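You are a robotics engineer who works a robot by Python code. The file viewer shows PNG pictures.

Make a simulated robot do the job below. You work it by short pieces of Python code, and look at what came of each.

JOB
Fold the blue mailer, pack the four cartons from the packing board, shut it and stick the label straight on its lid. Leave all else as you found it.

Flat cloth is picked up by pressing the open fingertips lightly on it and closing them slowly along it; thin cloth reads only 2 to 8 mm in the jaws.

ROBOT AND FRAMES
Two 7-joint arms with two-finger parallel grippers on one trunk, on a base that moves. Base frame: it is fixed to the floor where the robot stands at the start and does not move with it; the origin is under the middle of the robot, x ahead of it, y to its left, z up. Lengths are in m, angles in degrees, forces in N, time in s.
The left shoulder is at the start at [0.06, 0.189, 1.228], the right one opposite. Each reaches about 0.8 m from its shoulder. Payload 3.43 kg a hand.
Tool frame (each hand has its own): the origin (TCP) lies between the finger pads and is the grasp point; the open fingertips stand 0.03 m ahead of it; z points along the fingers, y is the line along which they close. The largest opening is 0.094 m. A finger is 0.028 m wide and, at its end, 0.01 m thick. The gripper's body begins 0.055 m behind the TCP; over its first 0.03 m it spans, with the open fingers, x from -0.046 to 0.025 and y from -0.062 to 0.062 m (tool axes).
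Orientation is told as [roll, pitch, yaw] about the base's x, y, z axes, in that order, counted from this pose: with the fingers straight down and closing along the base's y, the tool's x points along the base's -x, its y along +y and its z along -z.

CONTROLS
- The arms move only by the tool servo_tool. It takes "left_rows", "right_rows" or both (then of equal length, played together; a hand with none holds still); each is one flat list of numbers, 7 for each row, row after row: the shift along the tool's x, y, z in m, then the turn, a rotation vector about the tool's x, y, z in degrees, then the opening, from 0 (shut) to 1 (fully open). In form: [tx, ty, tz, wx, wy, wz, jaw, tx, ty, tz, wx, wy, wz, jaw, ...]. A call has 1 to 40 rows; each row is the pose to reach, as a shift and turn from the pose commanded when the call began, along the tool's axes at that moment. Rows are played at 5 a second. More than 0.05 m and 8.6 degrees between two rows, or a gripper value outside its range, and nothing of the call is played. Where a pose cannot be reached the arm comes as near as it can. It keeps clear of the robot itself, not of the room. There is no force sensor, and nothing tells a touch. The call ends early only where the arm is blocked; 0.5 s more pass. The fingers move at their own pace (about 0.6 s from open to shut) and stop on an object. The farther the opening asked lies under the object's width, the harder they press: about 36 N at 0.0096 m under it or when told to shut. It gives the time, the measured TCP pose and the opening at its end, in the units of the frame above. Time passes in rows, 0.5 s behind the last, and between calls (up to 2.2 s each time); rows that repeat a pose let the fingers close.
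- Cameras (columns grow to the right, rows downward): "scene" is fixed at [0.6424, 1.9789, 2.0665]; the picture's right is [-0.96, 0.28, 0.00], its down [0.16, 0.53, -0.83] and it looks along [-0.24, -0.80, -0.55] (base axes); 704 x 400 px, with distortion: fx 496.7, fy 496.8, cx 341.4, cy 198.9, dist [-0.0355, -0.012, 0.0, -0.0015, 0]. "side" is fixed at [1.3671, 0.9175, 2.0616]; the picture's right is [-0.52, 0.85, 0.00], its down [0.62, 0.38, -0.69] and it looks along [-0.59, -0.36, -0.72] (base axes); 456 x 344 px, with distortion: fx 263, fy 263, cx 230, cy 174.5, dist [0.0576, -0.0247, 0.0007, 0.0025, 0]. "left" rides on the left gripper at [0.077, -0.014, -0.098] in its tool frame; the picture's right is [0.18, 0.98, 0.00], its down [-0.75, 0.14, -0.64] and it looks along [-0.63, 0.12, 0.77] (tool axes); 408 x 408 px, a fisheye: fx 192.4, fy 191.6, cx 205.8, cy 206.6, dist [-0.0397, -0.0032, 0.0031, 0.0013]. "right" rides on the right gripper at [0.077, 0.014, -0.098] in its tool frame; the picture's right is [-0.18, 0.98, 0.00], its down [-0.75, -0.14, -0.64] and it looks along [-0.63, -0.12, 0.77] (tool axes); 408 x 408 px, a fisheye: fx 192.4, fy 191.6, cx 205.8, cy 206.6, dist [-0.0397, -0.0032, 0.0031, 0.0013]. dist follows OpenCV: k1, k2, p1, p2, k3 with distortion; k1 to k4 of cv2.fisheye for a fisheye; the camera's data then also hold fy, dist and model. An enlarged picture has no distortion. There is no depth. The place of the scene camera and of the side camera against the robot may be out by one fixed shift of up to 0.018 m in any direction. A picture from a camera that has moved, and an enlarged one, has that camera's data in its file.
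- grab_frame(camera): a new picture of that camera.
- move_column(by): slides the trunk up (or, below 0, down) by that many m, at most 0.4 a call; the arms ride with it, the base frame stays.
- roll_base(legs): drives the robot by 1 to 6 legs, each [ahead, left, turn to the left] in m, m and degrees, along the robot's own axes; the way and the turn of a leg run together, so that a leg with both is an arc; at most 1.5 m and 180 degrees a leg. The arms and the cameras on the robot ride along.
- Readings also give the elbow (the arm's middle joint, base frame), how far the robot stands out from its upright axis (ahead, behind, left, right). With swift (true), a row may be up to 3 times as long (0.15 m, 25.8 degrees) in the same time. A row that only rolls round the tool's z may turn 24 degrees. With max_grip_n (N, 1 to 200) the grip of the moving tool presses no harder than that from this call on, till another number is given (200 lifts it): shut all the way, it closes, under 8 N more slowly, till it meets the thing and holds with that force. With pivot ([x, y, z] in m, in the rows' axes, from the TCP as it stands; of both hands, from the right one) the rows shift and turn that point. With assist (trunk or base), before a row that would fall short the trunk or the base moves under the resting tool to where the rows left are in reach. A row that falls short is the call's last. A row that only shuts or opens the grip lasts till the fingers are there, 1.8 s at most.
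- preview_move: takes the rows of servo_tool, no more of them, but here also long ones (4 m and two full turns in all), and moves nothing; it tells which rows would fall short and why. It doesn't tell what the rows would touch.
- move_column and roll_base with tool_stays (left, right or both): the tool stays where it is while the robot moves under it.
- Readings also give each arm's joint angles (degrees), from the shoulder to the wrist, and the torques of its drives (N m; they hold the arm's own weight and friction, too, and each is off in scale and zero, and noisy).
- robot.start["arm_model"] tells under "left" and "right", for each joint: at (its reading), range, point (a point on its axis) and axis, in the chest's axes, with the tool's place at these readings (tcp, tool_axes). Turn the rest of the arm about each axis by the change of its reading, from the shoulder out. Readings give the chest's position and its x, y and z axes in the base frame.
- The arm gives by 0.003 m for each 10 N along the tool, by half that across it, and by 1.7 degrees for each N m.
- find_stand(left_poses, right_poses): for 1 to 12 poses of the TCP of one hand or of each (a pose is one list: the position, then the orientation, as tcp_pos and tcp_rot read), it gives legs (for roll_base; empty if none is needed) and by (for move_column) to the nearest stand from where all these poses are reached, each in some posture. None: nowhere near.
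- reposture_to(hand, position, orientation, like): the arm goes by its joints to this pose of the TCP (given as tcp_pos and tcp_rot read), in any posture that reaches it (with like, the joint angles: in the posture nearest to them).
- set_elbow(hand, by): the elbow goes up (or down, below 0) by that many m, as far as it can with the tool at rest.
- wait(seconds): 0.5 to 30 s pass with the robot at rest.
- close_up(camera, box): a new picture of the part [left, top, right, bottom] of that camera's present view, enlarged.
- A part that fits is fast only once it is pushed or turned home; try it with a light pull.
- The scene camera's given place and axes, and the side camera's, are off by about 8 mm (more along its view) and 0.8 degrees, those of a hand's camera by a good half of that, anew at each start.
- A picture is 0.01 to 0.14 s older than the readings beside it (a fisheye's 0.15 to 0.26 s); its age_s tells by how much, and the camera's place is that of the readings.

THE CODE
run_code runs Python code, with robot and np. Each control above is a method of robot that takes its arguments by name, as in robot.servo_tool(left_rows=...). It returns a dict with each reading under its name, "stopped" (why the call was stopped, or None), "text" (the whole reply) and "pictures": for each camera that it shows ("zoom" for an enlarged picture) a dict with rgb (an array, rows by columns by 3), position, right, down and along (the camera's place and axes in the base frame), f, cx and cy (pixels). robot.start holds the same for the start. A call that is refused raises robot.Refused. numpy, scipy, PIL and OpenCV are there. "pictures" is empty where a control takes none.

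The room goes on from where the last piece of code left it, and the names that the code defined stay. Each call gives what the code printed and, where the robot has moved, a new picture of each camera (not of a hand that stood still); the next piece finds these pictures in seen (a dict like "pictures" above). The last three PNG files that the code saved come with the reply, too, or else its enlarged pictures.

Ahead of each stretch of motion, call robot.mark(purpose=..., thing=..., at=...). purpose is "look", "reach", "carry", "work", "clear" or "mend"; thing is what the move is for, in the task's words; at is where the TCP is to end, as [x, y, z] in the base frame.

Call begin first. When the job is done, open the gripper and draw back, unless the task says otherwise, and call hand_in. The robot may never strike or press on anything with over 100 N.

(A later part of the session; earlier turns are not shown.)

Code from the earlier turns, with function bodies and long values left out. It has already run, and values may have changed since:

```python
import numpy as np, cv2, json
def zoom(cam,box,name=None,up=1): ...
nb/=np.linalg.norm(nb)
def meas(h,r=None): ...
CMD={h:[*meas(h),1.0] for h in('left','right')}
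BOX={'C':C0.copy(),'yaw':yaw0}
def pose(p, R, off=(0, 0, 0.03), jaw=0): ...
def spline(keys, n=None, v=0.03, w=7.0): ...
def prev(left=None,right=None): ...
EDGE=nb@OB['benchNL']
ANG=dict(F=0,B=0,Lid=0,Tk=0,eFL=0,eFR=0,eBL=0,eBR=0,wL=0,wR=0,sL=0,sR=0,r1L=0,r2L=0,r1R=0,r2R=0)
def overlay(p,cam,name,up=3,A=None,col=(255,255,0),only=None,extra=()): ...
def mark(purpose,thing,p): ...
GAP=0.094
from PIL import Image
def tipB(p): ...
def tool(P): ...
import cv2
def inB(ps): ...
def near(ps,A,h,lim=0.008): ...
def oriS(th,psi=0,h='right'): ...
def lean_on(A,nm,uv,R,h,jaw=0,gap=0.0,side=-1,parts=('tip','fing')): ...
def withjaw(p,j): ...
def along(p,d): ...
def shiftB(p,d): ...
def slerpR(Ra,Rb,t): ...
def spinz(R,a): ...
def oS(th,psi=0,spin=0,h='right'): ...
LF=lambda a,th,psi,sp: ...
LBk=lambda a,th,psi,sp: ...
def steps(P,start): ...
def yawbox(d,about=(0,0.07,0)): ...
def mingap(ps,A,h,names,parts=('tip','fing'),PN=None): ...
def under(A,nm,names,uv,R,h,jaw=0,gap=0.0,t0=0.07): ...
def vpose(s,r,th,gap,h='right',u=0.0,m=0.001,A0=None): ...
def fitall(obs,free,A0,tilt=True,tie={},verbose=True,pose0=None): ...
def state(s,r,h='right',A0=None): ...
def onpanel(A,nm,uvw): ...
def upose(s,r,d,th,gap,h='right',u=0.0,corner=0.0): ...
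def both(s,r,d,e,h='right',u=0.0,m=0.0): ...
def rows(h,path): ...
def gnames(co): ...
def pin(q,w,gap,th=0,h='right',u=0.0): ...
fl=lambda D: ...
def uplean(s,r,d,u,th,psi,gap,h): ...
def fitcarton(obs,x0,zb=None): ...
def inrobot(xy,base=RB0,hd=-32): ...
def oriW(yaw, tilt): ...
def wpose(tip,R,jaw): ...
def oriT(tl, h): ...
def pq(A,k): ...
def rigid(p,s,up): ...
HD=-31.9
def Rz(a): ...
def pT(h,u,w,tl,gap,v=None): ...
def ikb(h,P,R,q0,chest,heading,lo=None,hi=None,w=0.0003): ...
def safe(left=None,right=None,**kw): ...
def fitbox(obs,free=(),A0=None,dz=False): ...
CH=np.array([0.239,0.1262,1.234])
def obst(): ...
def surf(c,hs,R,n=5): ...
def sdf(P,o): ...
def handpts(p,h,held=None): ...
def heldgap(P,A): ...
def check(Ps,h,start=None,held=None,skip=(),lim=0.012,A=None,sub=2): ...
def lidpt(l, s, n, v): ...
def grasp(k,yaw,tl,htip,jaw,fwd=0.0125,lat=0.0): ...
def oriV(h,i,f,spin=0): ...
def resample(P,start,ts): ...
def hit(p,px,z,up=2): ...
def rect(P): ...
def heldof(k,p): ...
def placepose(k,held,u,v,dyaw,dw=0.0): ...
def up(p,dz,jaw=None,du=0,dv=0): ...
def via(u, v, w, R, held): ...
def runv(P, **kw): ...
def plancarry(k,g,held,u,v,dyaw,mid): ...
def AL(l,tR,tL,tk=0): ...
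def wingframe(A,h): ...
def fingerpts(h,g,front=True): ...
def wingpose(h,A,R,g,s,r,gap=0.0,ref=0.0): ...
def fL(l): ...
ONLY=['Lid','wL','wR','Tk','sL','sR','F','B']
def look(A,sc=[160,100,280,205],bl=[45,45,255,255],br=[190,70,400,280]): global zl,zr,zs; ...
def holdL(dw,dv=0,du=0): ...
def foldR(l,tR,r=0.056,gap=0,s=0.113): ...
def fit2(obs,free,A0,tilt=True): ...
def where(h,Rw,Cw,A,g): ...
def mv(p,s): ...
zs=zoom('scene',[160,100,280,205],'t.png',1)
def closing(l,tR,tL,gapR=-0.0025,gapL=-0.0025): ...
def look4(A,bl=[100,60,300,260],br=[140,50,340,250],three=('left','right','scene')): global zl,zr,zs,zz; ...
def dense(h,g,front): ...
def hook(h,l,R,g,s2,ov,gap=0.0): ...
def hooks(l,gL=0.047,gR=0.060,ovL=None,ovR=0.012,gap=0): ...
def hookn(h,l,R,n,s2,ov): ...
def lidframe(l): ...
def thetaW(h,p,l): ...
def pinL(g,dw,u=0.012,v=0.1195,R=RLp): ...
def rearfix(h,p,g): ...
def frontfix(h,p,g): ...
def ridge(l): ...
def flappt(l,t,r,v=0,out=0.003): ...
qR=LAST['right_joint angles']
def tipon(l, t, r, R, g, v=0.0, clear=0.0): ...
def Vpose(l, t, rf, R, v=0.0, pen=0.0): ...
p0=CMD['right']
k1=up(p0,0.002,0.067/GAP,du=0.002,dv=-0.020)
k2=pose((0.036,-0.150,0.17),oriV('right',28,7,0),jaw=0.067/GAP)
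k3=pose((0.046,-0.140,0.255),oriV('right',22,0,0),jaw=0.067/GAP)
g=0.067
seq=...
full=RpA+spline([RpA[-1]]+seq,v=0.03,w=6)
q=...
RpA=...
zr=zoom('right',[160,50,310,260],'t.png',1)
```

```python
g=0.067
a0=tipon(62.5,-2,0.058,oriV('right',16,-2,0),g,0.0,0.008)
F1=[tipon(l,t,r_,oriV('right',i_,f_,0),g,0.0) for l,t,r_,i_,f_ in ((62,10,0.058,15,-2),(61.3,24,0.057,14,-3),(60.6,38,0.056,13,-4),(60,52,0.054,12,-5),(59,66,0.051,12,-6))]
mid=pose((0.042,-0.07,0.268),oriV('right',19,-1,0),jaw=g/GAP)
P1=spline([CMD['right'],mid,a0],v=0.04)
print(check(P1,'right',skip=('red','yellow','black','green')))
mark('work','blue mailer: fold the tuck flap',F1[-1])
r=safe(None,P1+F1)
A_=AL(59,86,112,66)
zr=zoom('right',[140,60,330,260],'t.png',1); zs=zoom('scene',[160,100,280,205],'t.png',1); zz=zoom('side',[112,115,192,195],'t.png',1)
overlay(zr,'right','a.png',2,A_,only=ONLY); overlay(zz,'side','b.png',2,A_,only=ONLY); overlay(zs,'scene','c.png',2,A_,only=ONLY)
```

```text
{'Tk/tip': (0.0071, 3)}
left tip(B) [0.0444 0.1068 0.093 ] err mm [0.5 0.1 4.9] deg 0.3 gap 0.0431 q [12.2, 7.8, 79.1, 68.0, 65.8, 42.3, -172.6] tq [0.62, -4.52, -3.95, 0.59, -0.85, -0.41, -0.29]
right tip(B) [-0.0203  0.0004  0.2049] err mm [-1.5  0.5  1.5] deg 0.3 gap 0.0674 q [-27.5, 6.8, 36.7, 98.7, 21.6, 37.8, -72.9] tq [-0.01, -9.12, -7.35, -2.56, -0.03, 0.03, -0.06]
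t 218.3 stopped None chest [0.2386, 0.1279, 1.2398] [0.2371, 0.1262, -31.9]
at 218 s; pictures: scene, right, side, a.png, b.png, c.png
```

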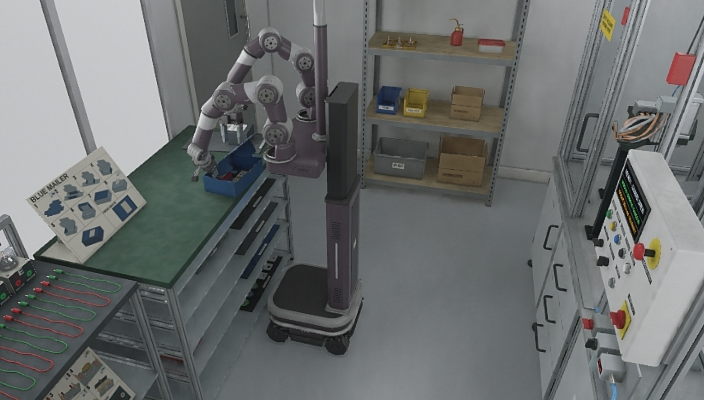

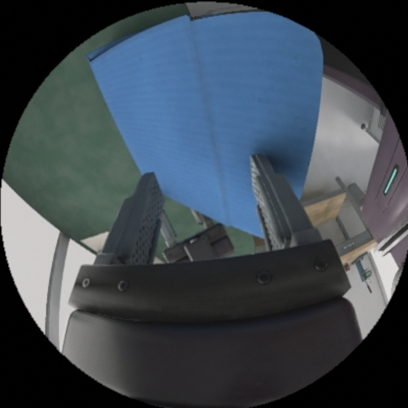

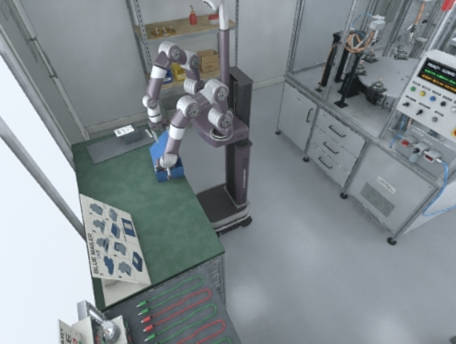

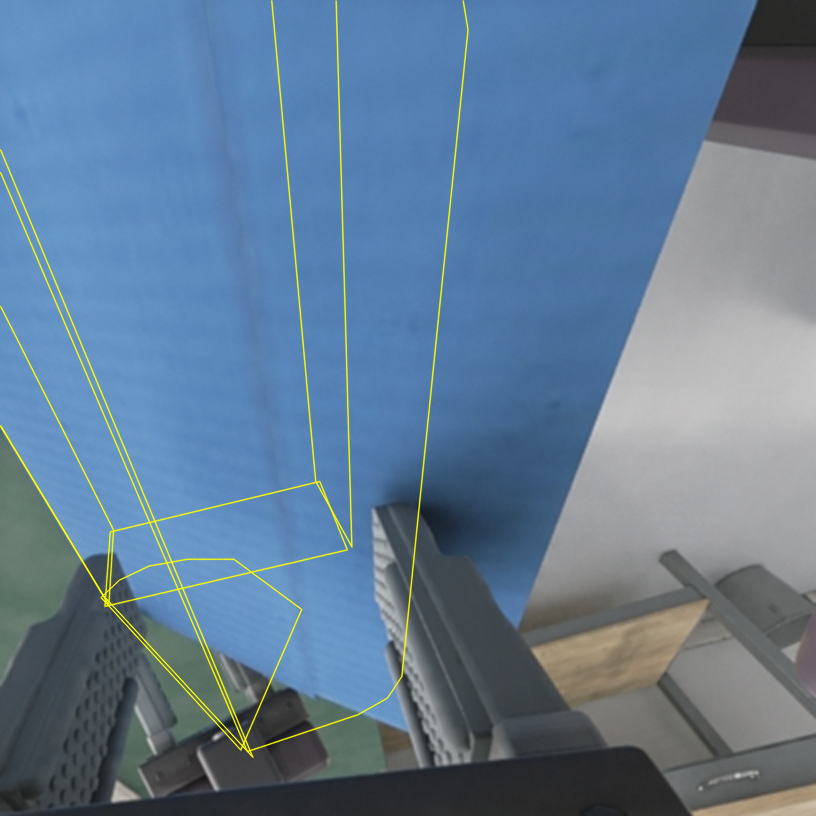

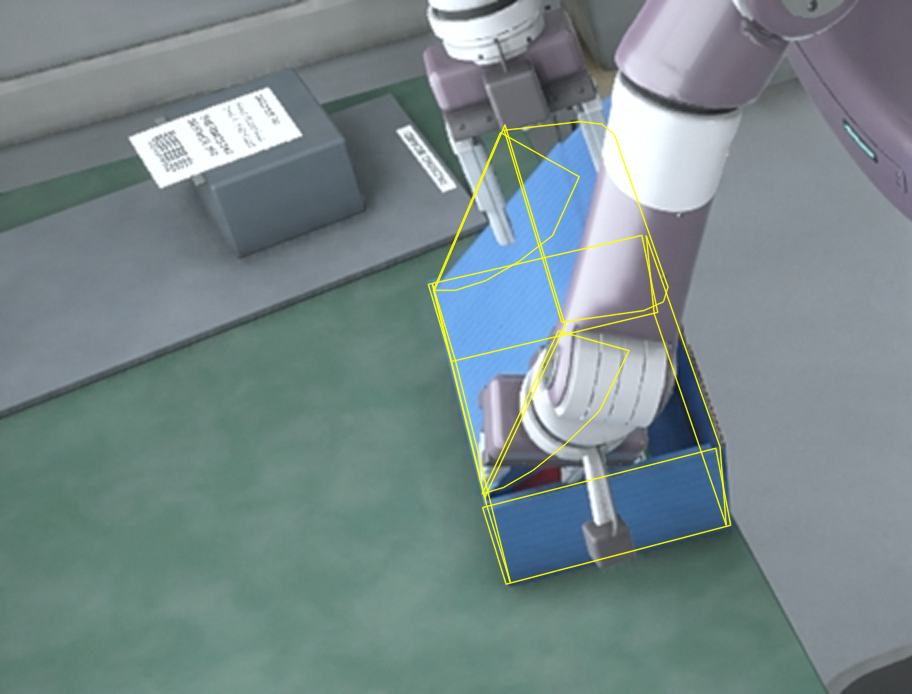

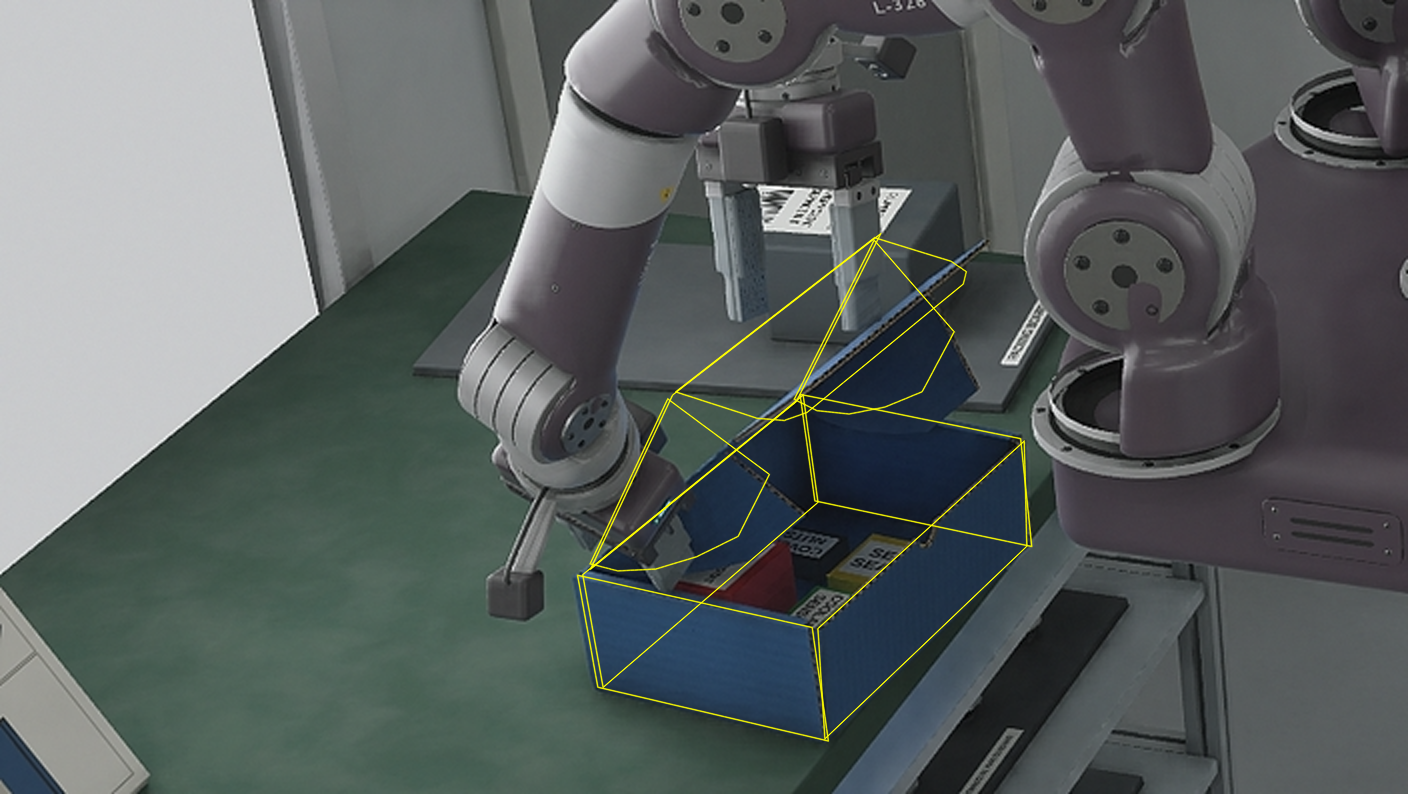

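```python
zl=zoom('left',[100,60,300,300],'t.png',1)
zr=zoom('right',[70,10,340,280],'t.png',1)
A_=AL(42,90,122,3)
overlay(zr,'right','a.png',2,A_,only=ONLY); overlay(zl,'left','b.png',2,A_,only=ONLY); overlay(zs,'scene','c.png',2,A_,only=ONLY)
```

```text
at 218 s; pictures: a.png, b.png, c.png
```

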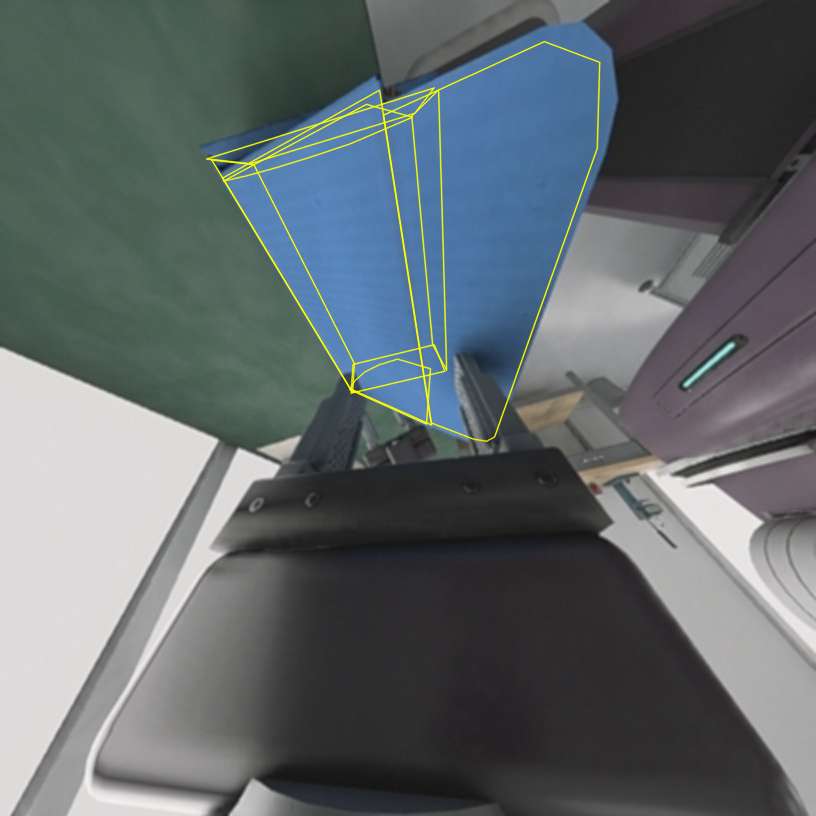

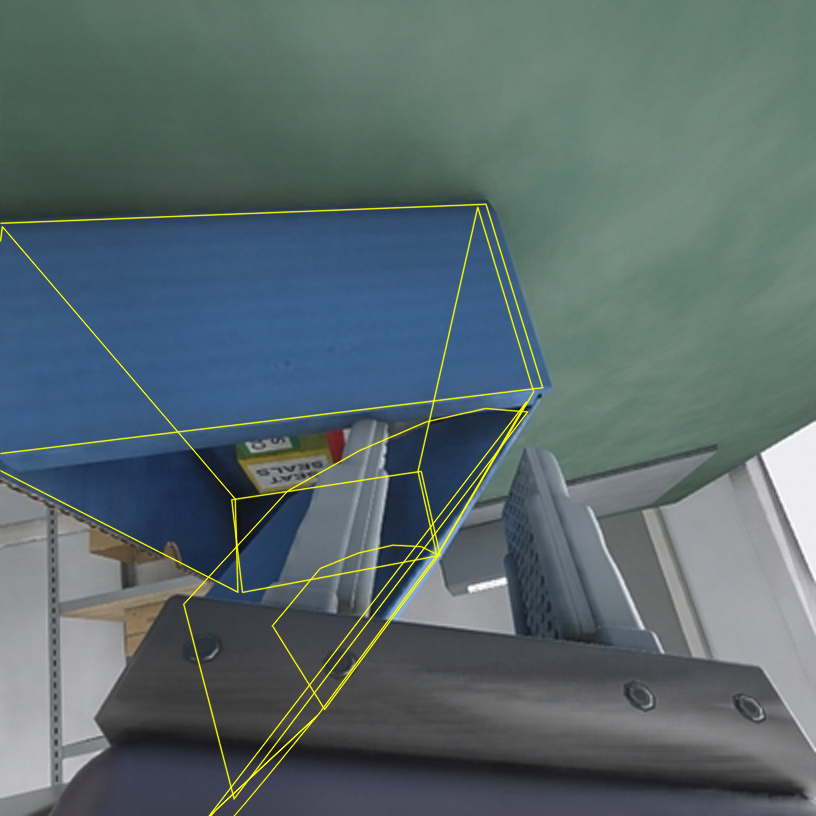

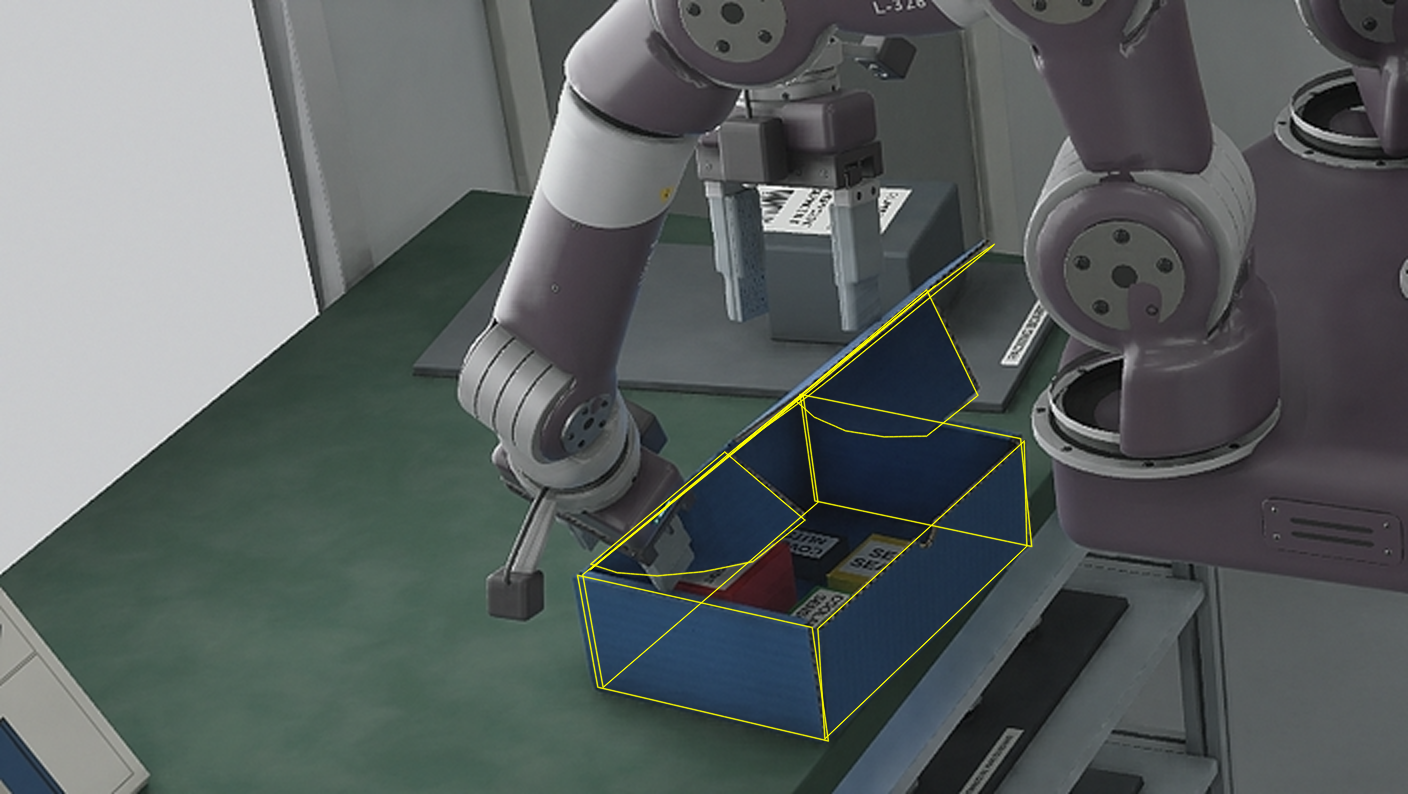

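```python
ANG.update(Lid=47.5,Tk=3,wL=122,wR=90)
def flapinfo(p,l,t):
    P,Rb=inB(p); g=p[2]*GAP; a=np.radians(l-t); d=np.array([-np.cos(a),0,np.sin(a)]); nf=np.array([np.sin(a),0,np.cos(a)])
    Q=P+np.array([(x_,y_,0.03) for x_ in(-.0135,.0135) for y_ in(g/2,g/2+0.008)])@Rb.T-ridge(l); k=np.argmin(Q@nf)
    o_,e,ni=lidframe(l); Q2=P+np.array([(x_,-g/2,0.03) for x_ in(-.0135,.0135)])@Rb.T-o_; k2_=np.argmax(Q2@ni)
    return dict(rf=round(float(Q[k]@d),4),gapf=round(float(Q[k]@nf-0.003),4),pad=bool(k%2==0),rr=round(float(0.153-Q2[k2_]@e),4),gapr=round(float(-0.003-Q2[k2_]@ni),4))
print(flapinfo((*meas('right'),CMD['right'][2]),42.5,3))
for l in (42,40,38,36,34,32): print(l,thetaW('left',(*meas('left'),0.0431/GAP),l))
S=[(42.3,5,0.045,-6,0.080),(41.5,9,0.056,-7,0.094),(39.8,17,0.056,-7.5,0.094),(38.5,26,0.055,-8,0.094),(37.6,36,0.054,-8,0.094),(37,47,0.052,-8,0.094)]
F2=[tipon(l,t,r_,oriV('right',12,f_,0),g_,0.005) for l,t,r_,f_,g_ in S]
for p,s_ in zip(F2,S): print(tipB(p),flapinfo(p,s_[0],s_[1]))
def Vstick(l,t,rf,rr,inw=12,v=0.005,squeeze=0.0):
    o_,e,ni=lidframe(l); a=flappt(l,t,rf,0,0.003); b=o_+e*(0.153-rr)-ni*0.003
    d=a-b; g=np.linalg.norm(d); f=np.degrees(np.arctan2(-d[2],-d[0])); R=oriV('right',inw,f,0)
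    m=(a+b)/2+np.array([0,v+(R@np.array([0.0135,0,0]))[1],0])
    return pose(m,R,off=(0.0135,0,0.03),jaw=min(1,(g-squeeze)/GAP)),round(g,4),round(f,1)
rest=[]
for l,t in ((37,66),(37,80),(37,93),(36,106),(29,106),(22,106)):
    p,g_,f_=Vstick(l,t,0.05,0.062); rest.append(p); print(l,t,g_,f_,tipB(p))
print(prev(None,F2+spline([F2[-1]]+rest,v=0.02,w=4)))
```

```text
{'rf': 0.0377, 'gapf': 0.001, 'pad': False, 'rr': 0.0223, 'gapr': 0.0439}
42 {'th': 125.3, 's': 0.053, 'r': 0.029, 'deep': 0.0307, 'reargap': 0.0047, 's_rear': 0.022, 'ov_rear': 0.0169, 'low': array([0.0181, 0.1185, 0.0761])}
40 {'th': 127.5, 's': 0.054, 'r': 0.028, 'deep': 0.0305, 'reargap': 0.0055, 's_rear': 0.022, 'ov_rear': 0.0169, 'low': array([0.0181, 0.1185, 0.0761])}
38 {'th': 129.9, 's': 0.055, 'r': 0.026, 'deep': 0.0305, 'reargap': 0.0062, 's_rear': 0.022, 'ov_rear': 0.0169, 'low': array([0.0181, 0.1185, 0.0761])}
36 {'th': 132.7, 's': 0.056, 'r': 0.025, 'deep': 0.03, 'reargap': 0.007, 's_rear': 0.022, 'ov_rear': 0.0169, 'low': array([0.0181, 0.1185, 0.0761])}
34 {'th': 260.0, 's': 0.075, 'r': 0.001, 'deep': 0.0289, 'reargap': 0.0077, 's_rear': 0.021, 'ov_rear': 0.0169, 'low': array([0.0181, 0.1185, 0.0761])}
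32 {'th': 268.7, 's': 0.075, 'r': 0.003, 'deep': 0.0282, 'reargap': 0.0085, 's_rear': 0.021, 'ov_rear': 0.0169, 'low': array([0.0181, 0.1185, 0.0761])}
[-0.0216  0.005   0.2063] {'rf': 0.045, 'gapf': -0.0, 'pad': False, 'rr': 0.0258, 'gapr': 0.0482}
[-0.0278  0.005   0.206 ] {'rf': 0.056, 'gapf': -0.0, 'pad': False, 'rr': 0.0283, 'gapr': 0.049}
[-0.0356  0.005   0.1939] {'rf': 0.056, 'gapf': -0.0, 'pad': False, 'rr': 0.0318, 'gapr': 0.038}
[-0.0404  0.005   0.181 ] {'rf': 0.055, 'gapf': -0.0, 'pad': False, 'rr': 0.0371, 'gapr': 0.0274}
[-0.0506  0.005   0.1699] {'rf': 0.054, 'gapf': -0.0, 'pad': True, 'rr': 0.0363, 'gapr': 0.0141}
[-0.0494  0.005   0.158 ] {'rf': 0.052, 'gapf': -0.0, 'pad': True, 'rr': 0.0446, 'gapr': 0.0066}
37 66 0.0974 -7.8 [-0.0411  0.005   0.1424]
37 80 0.09 -1.9 [-0.0381  0.005   0.1373]
37 93 0.0819 3.4 [-0.0343  0.005   0.1333]
36 106 0.0728 9.4 [-0.0306  0.005   0.1285]
29 106 0.0728 16.4 [-0.0361  0.005   0.1148]
22 106 0.0728 23.4 [-0.0398  0.005   0.1006]
every row is in reach
at 218 s; pictures: scene, side
```

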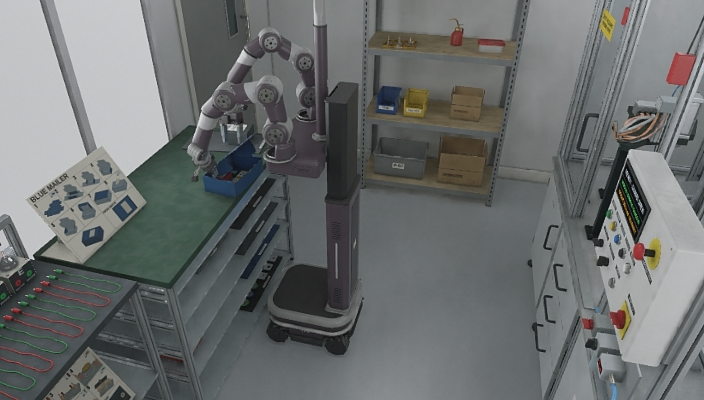

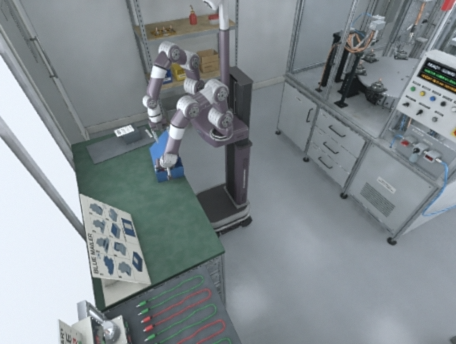

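```python
mark('work','blue mailer: fold the tuck flap',F2[-1])
r=safe(None,F2)
def lookF(A_):
    global zl,zr,zs,zz
    zr=zoom('right',[70,10,340,280],'t.png',1); zs=zoom('scene',[160,100,280,205],'t.png',1); zz=zoom('side',[112,115,192,195],'t.png',1); zl=zoom('left',[100,60,300,300],'t.png',1)
    overlay(zr,'right','a.png',2,A_,only=ONLY); overlay(zl,'left','b.png',2,A_,only=ONLY); overlay(zs,'scene','c.png',2,A_,only=ONLY)
lookF(AL(37,90,131,47))
```

```text
left tip(B) [0.045  0.1064 0.0924] err mm [ 1.  -0.3  4.3] deg 0.2 gap 0.0433 q [12.2, 7.8, 79.4, 67.8, 66.1, 42.3, -173.1] tq [1.53, -5.21, -4.69, -0.16, -0.61, -0.85, -0.16]
right tip(B) [-0.0517  0.006   0.1605] err mm [-2.2  0.8  2.4] deg 0.3 gap 0.0939 q [-29.9, 8.5, 42.4, 100.0, 29.0, 31.5, -78.0] tq [0.27, -6.78, -5.98, -1.36, -0.63, 0.04, -0.15]
t 220.0 stopped None chest [0.2377, 0.1277, 1.2407] [0.2371, 0.1262, -31.9]
at 220 s; pictures: scene, right, side, a.png, b.png, c.png
```

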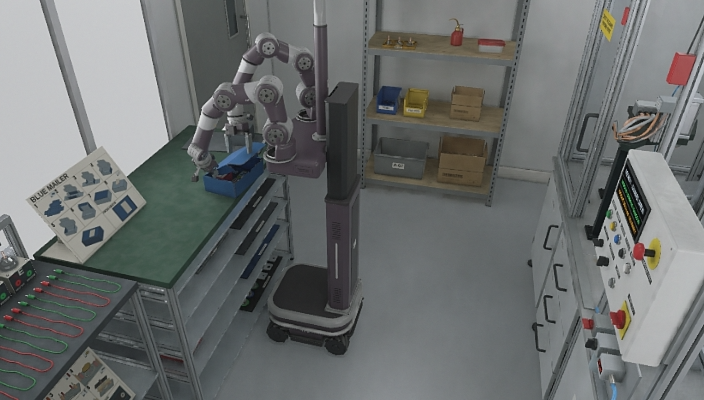

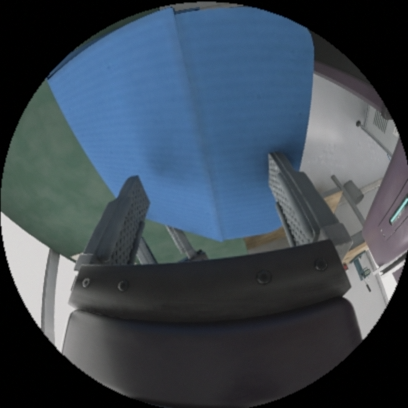

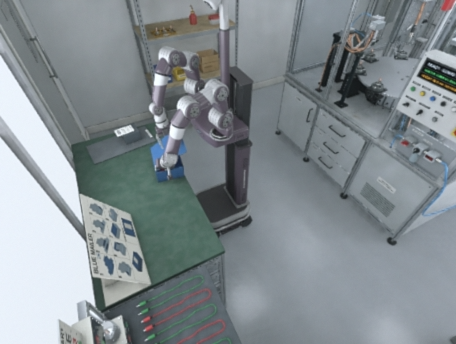

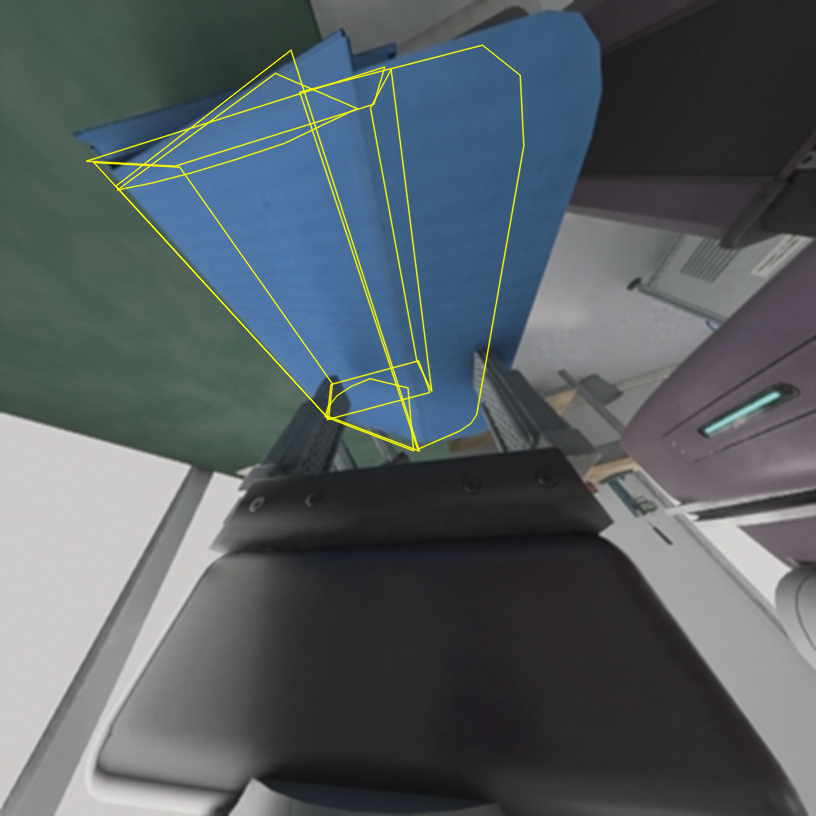

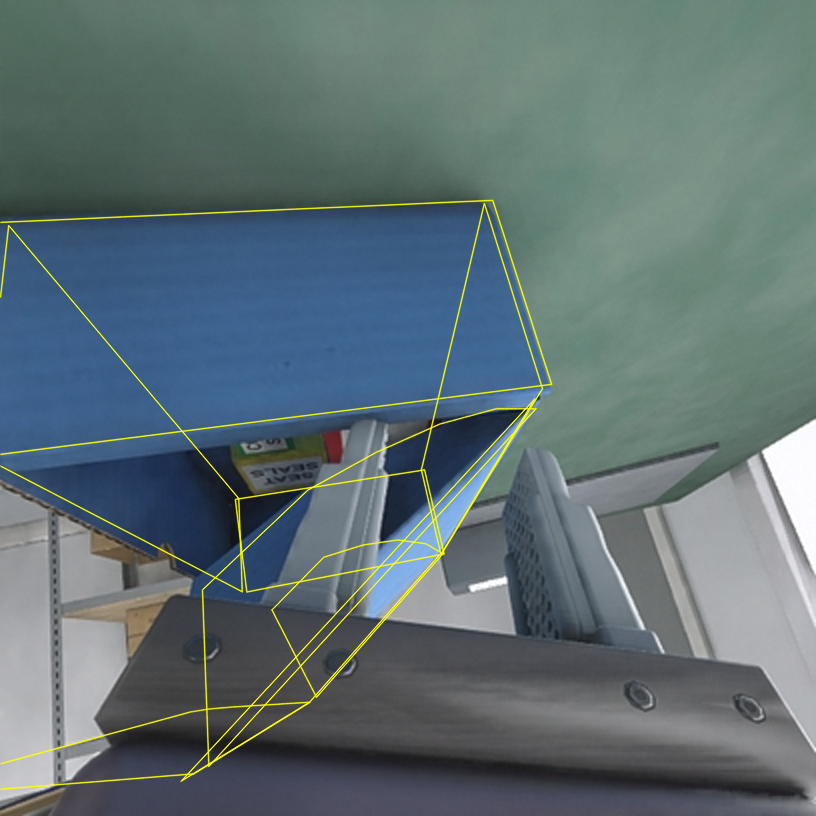

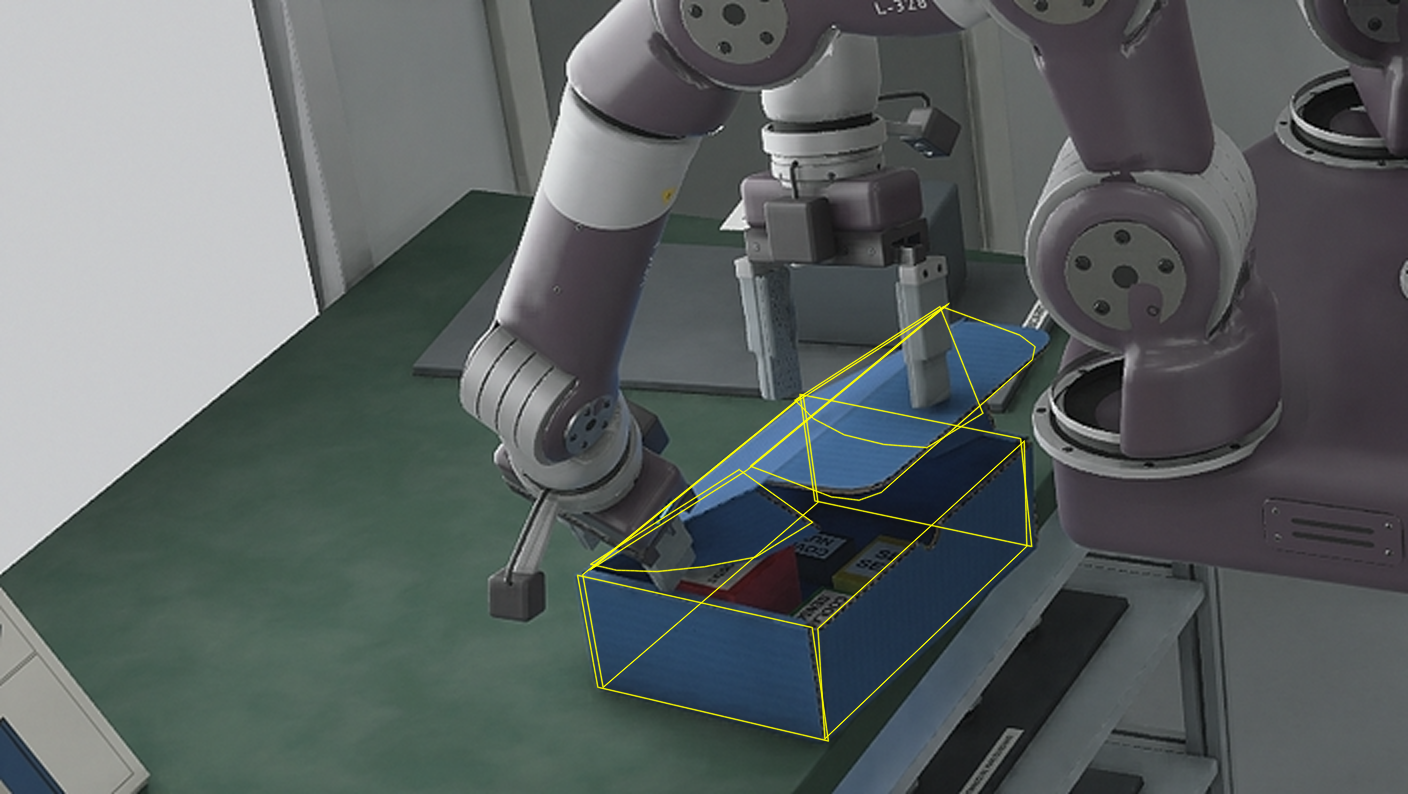

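```python
for nm,z_ in (('a.png',zr),('c.png',zs)):
    Image.fromarray(cv2.resize(z_['rgb'],None,fx=2,fy=2,interpolation=cv2.INTER_CUBIC)).save(nm)
b=zoom('left',[140,125,260,215],'b.png',2)
```

```text
at 220 s; pictures: a.png, c.png, b.png
```

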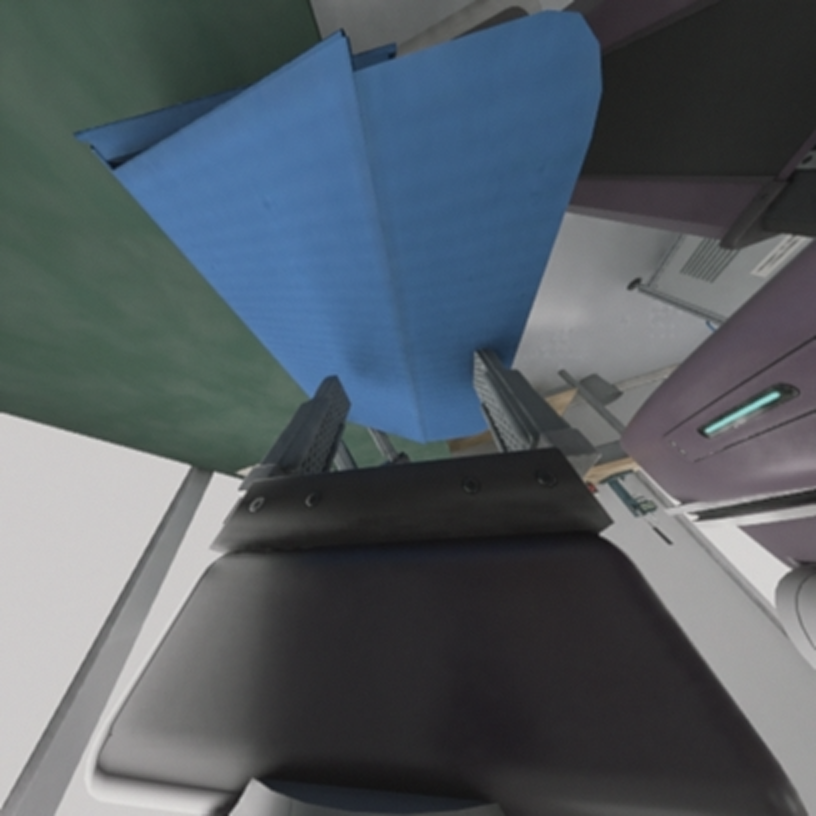

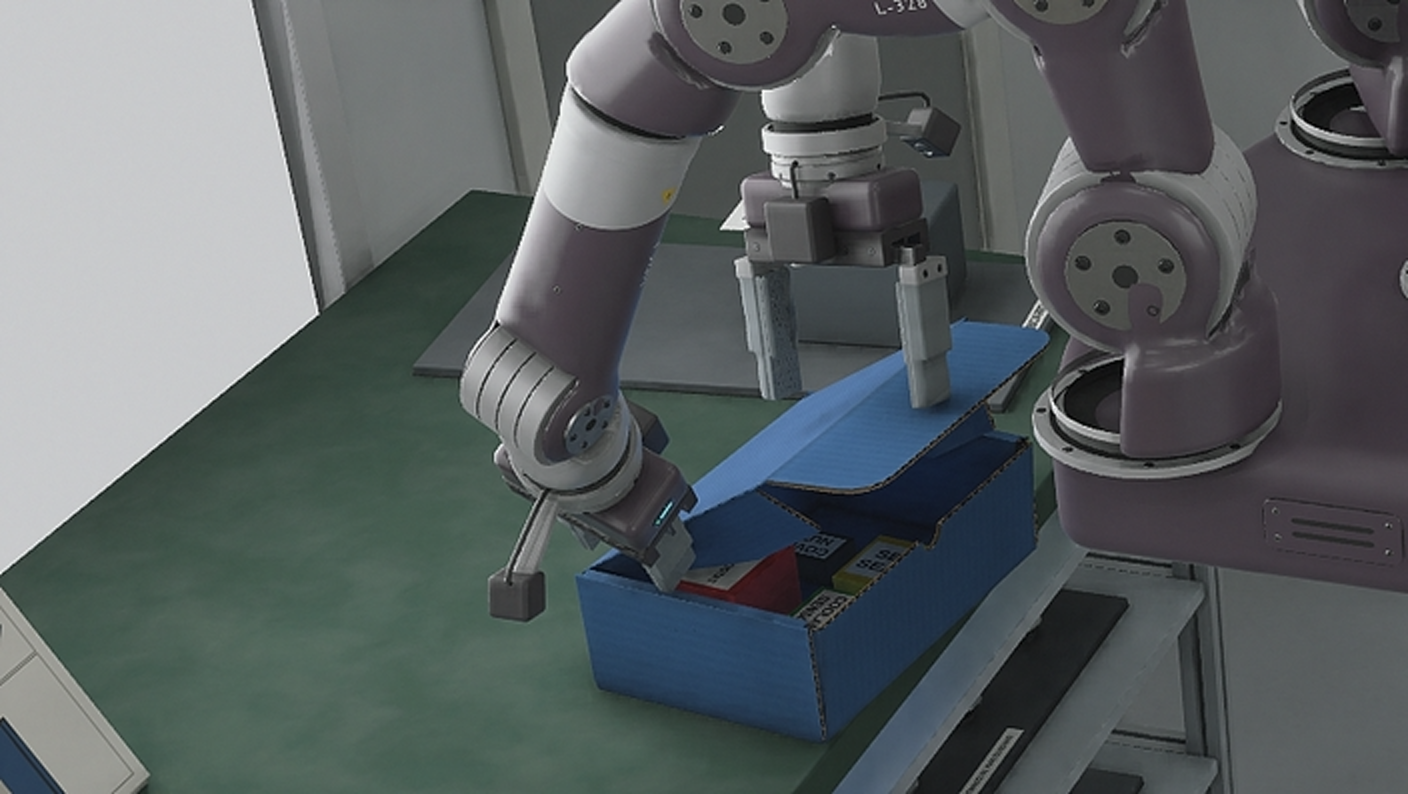

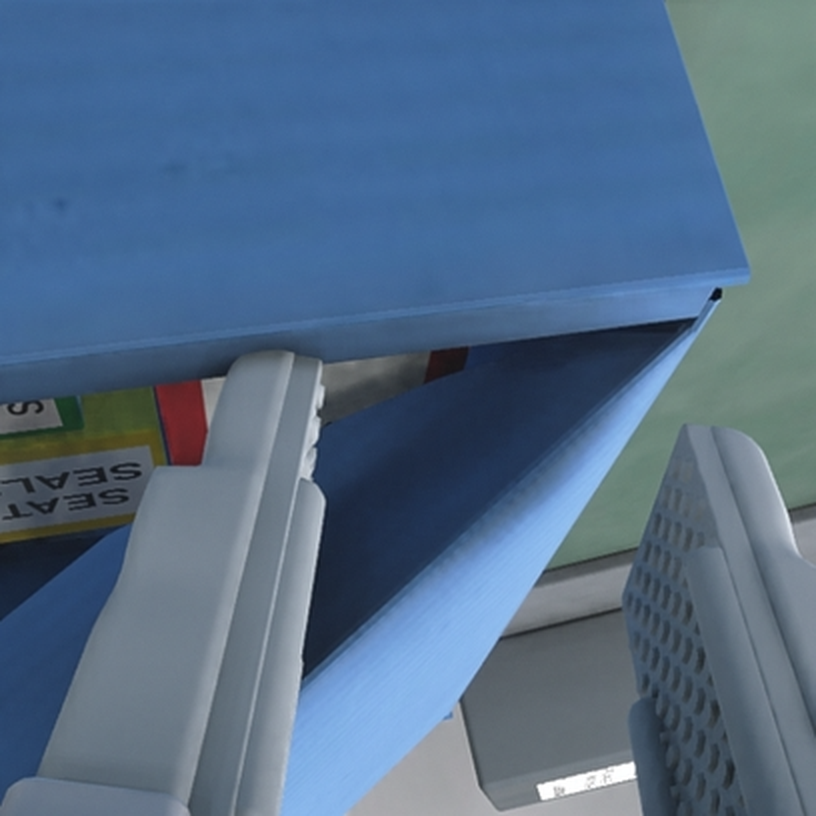

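```python
obs=[(zs,'scene',2,[((-0.08,0.124,-0.003),(824,742)),((0.08,0.124,0.078),(577,577)),((0.08,0.124,-0.003),(597,688)),((-0.08,-0.124,-0.003),(1035,546)),(('wR',5),(994,423)),(('wL',5),(819,529)),(('Lid',2),(764,485)),(('Lid',1),(965,322)),(('Tk',4),(884,486)),(('Tk',6),(840,493))]),
(zr,'right',2,[((0.08,-0.124,0.0765),(75,135)),(('Lid',1),(342,33)),(('Lid',2),(423,442)),(('Tk',3),(602,90)),(('Tk',1),(547,11))]),
(zl,'left',2,[((0.08,0.124,-0.003),(490,209)),((0.08,0.124,0.0765),(551,390))])]
A0=AL(31,90,135,28)
Rw,Cw,An,x=fit2(obs,['Lid','wR','wL','Tk'],A0)
```

```text
du,dv,dyaw,roll,pitch [-0.0023 -0.0032 -1.3112 -0.1777 -0.4714] {'Lid': np.float64(57.2), 'wR': np.float64(88.0), 'wL': np.float64(134.5), 'Tk': np.float64(26.2)} l 32.8 res [0.7 1.7 0.7 1.6 0.8 0.5 0.5 1.3 2.7 1.  1.2 0.7 0.4 6.4 0.6 1.2 0.4]
at 220 s; pictures: none, as the robot has not moved
```

```python
BOX['C']=np.r_[Cw[:2],0.8638]; BOX['yaw']+=x[2]; ANG.update(An); l0=180-ANG['B']-ANG['Lid']
print(BOX, BOX['C']@nb-EDGE-0.005)
pm=(*meas('right'),1.0); print(flapinfo(pm,l0,ANG['Tk']),flapinfo(CMD['right'],l0,ANG['Tk']), tipB(pm))
rf=0.048; rr=0.058
F3=[tipon(33,42,rf,oriV('right',12,-8,0),0.094,0.009)]
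for l,t,sq in ((33.3,56,0.0),(33.6,67,0.001),(34,77,0.002),(34,87,0.003),(34,97,0.0038),(34,106,0.0045)):
    p,g_,f_=Vstick(l,t,rf,rr,v=0.009,squeeze=sq); F3.append(p); print(l,t,g_,f_,tipB(p))
print(tipB(F3[0]),flapinfo(F3[0],33,42))
rest=[Vstick(l,106,rf,rr,v=0.009,squeeze=0.0045)[0] for l in (30,26,22)]
print(prev(None,F3+rest))
```

```text
{'C': array([ 0.5583, -0.0518,  0.8638]), 'yaw': np.float64(-39.479026917569804)} 0.06406219542054109
{'rf': 0.0456, 'gapf': -0.0024, 'pad': True, 'rr': 0.0443, 'gapr': 0.0165} {'rf': 0.043, 'gapf': -0.0047, 'pad': True, 'rr': 0.0475, 'gapr': 0.0159} [-0.0495  0.008   0.1605]
33.3 56 0.0965 -8.1 [-0.0475  0.009   0.14  ]
33.6 67 0.0919 -3.5 [-0.0455  0.009   0.1365]
34 77 0.0869 0.4 [-0.0429  0.009   0.1339]
34 87 0.0813 4.6 [-0.0402  0.009   0.1309]
34 97 0.0751 8.8 [-0.037   0.009   0.1284]
34 106 0.069 12.4 [-0.0337  0.009   0.1267]
[-0.0516  0.009   0.1508] {'rf': 0.048, 'gapf': -0.0, 'pad': True, 'rr': 0.0475, 'gapr': 0.0068}
every row is in reach
at 220 s; pictures: scene, side
```

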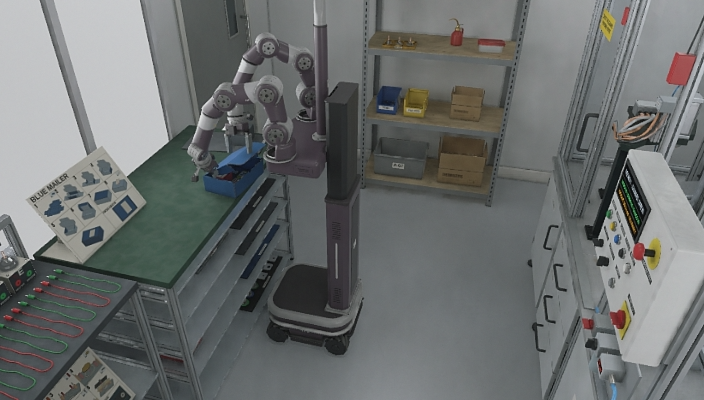

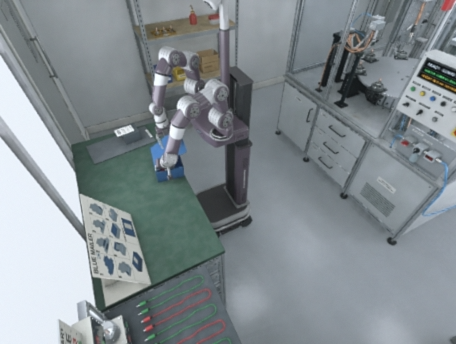

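```python
rf=0.045; rr=0.057
F3=[tipon(33,43,rf,oriV('right',12,-8,0),0.094,0.008)]
for l,t,sq in ((33.2,55,0.0),(33.5,66,0.001),(33.8,76,0.002),(34,85,0.0027),(34,93,0.0033),(34,101,0.0039),(34,108,0.0045)):
    p,g_,f_=Vstick(l,t,rf,rr,v=0.008,squeeze=sq); F3.append(p); print(l,t,g_,f_,round(p[2]*GAP,4),tipB(p))
mark('work','blue mailer: fold the tuck flap',F3[-1])
r=safe(None,F3,max_grip_n=40)
lookF(AL(34,90,134,106))
```

```text
33.2 55 0.0934 -9.1 0.0934 [-0.0467  0.008   0.141 ]
33.5 66 0.0891 -4.7 0.0881 [-0.0449  0.008   0.1377]
33.8 76 0.0844 -0.8 0.0824 [-0.0426  0.008   0.1351]
34 85 0.0797 2.7 0.077 [-0.0402  0.008   0.1329]
34 93 0.0751 5.8 0.0718 [-0.0379  0.008   0.1309]
34 101 0.0701 8.9 0.0662 [-0.0353  0.008   0.1293]
34 108 0.0655 11.5 0.061 [-0.0329  0.008   0.1282]
left tip(B) [0.0451 0.1111 0.0926] err mm [1.3 0.1 4.5] deg 0.2 gap 0.0431 q [12.2, 7.9, 79.2, 67.8, 65.9, 42.3, -172.8] tq [0.7, -4.0, -4.2, 0.23, -0.88, -0.31, -0.25]
right tip(B) [-0.0356  0.0065  0.1298] err mm [-2.6 -1.5  1.7] deg 0.2 gap 0.0591 q [-38.1, 8.0, 44.6, 110.3, 26.6, 0.8, -72.1] tq [0.64, -8.48, -7.28, -2.45, -0.06, -0.81, -0.03]
t 221.9 stopped None chest [0.2372, 0.1278, 1.2406] [0.2371, 0.1262, -31.9]
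at 222 s; pictures: scene, right, side, a.png, b.png, c.png
```

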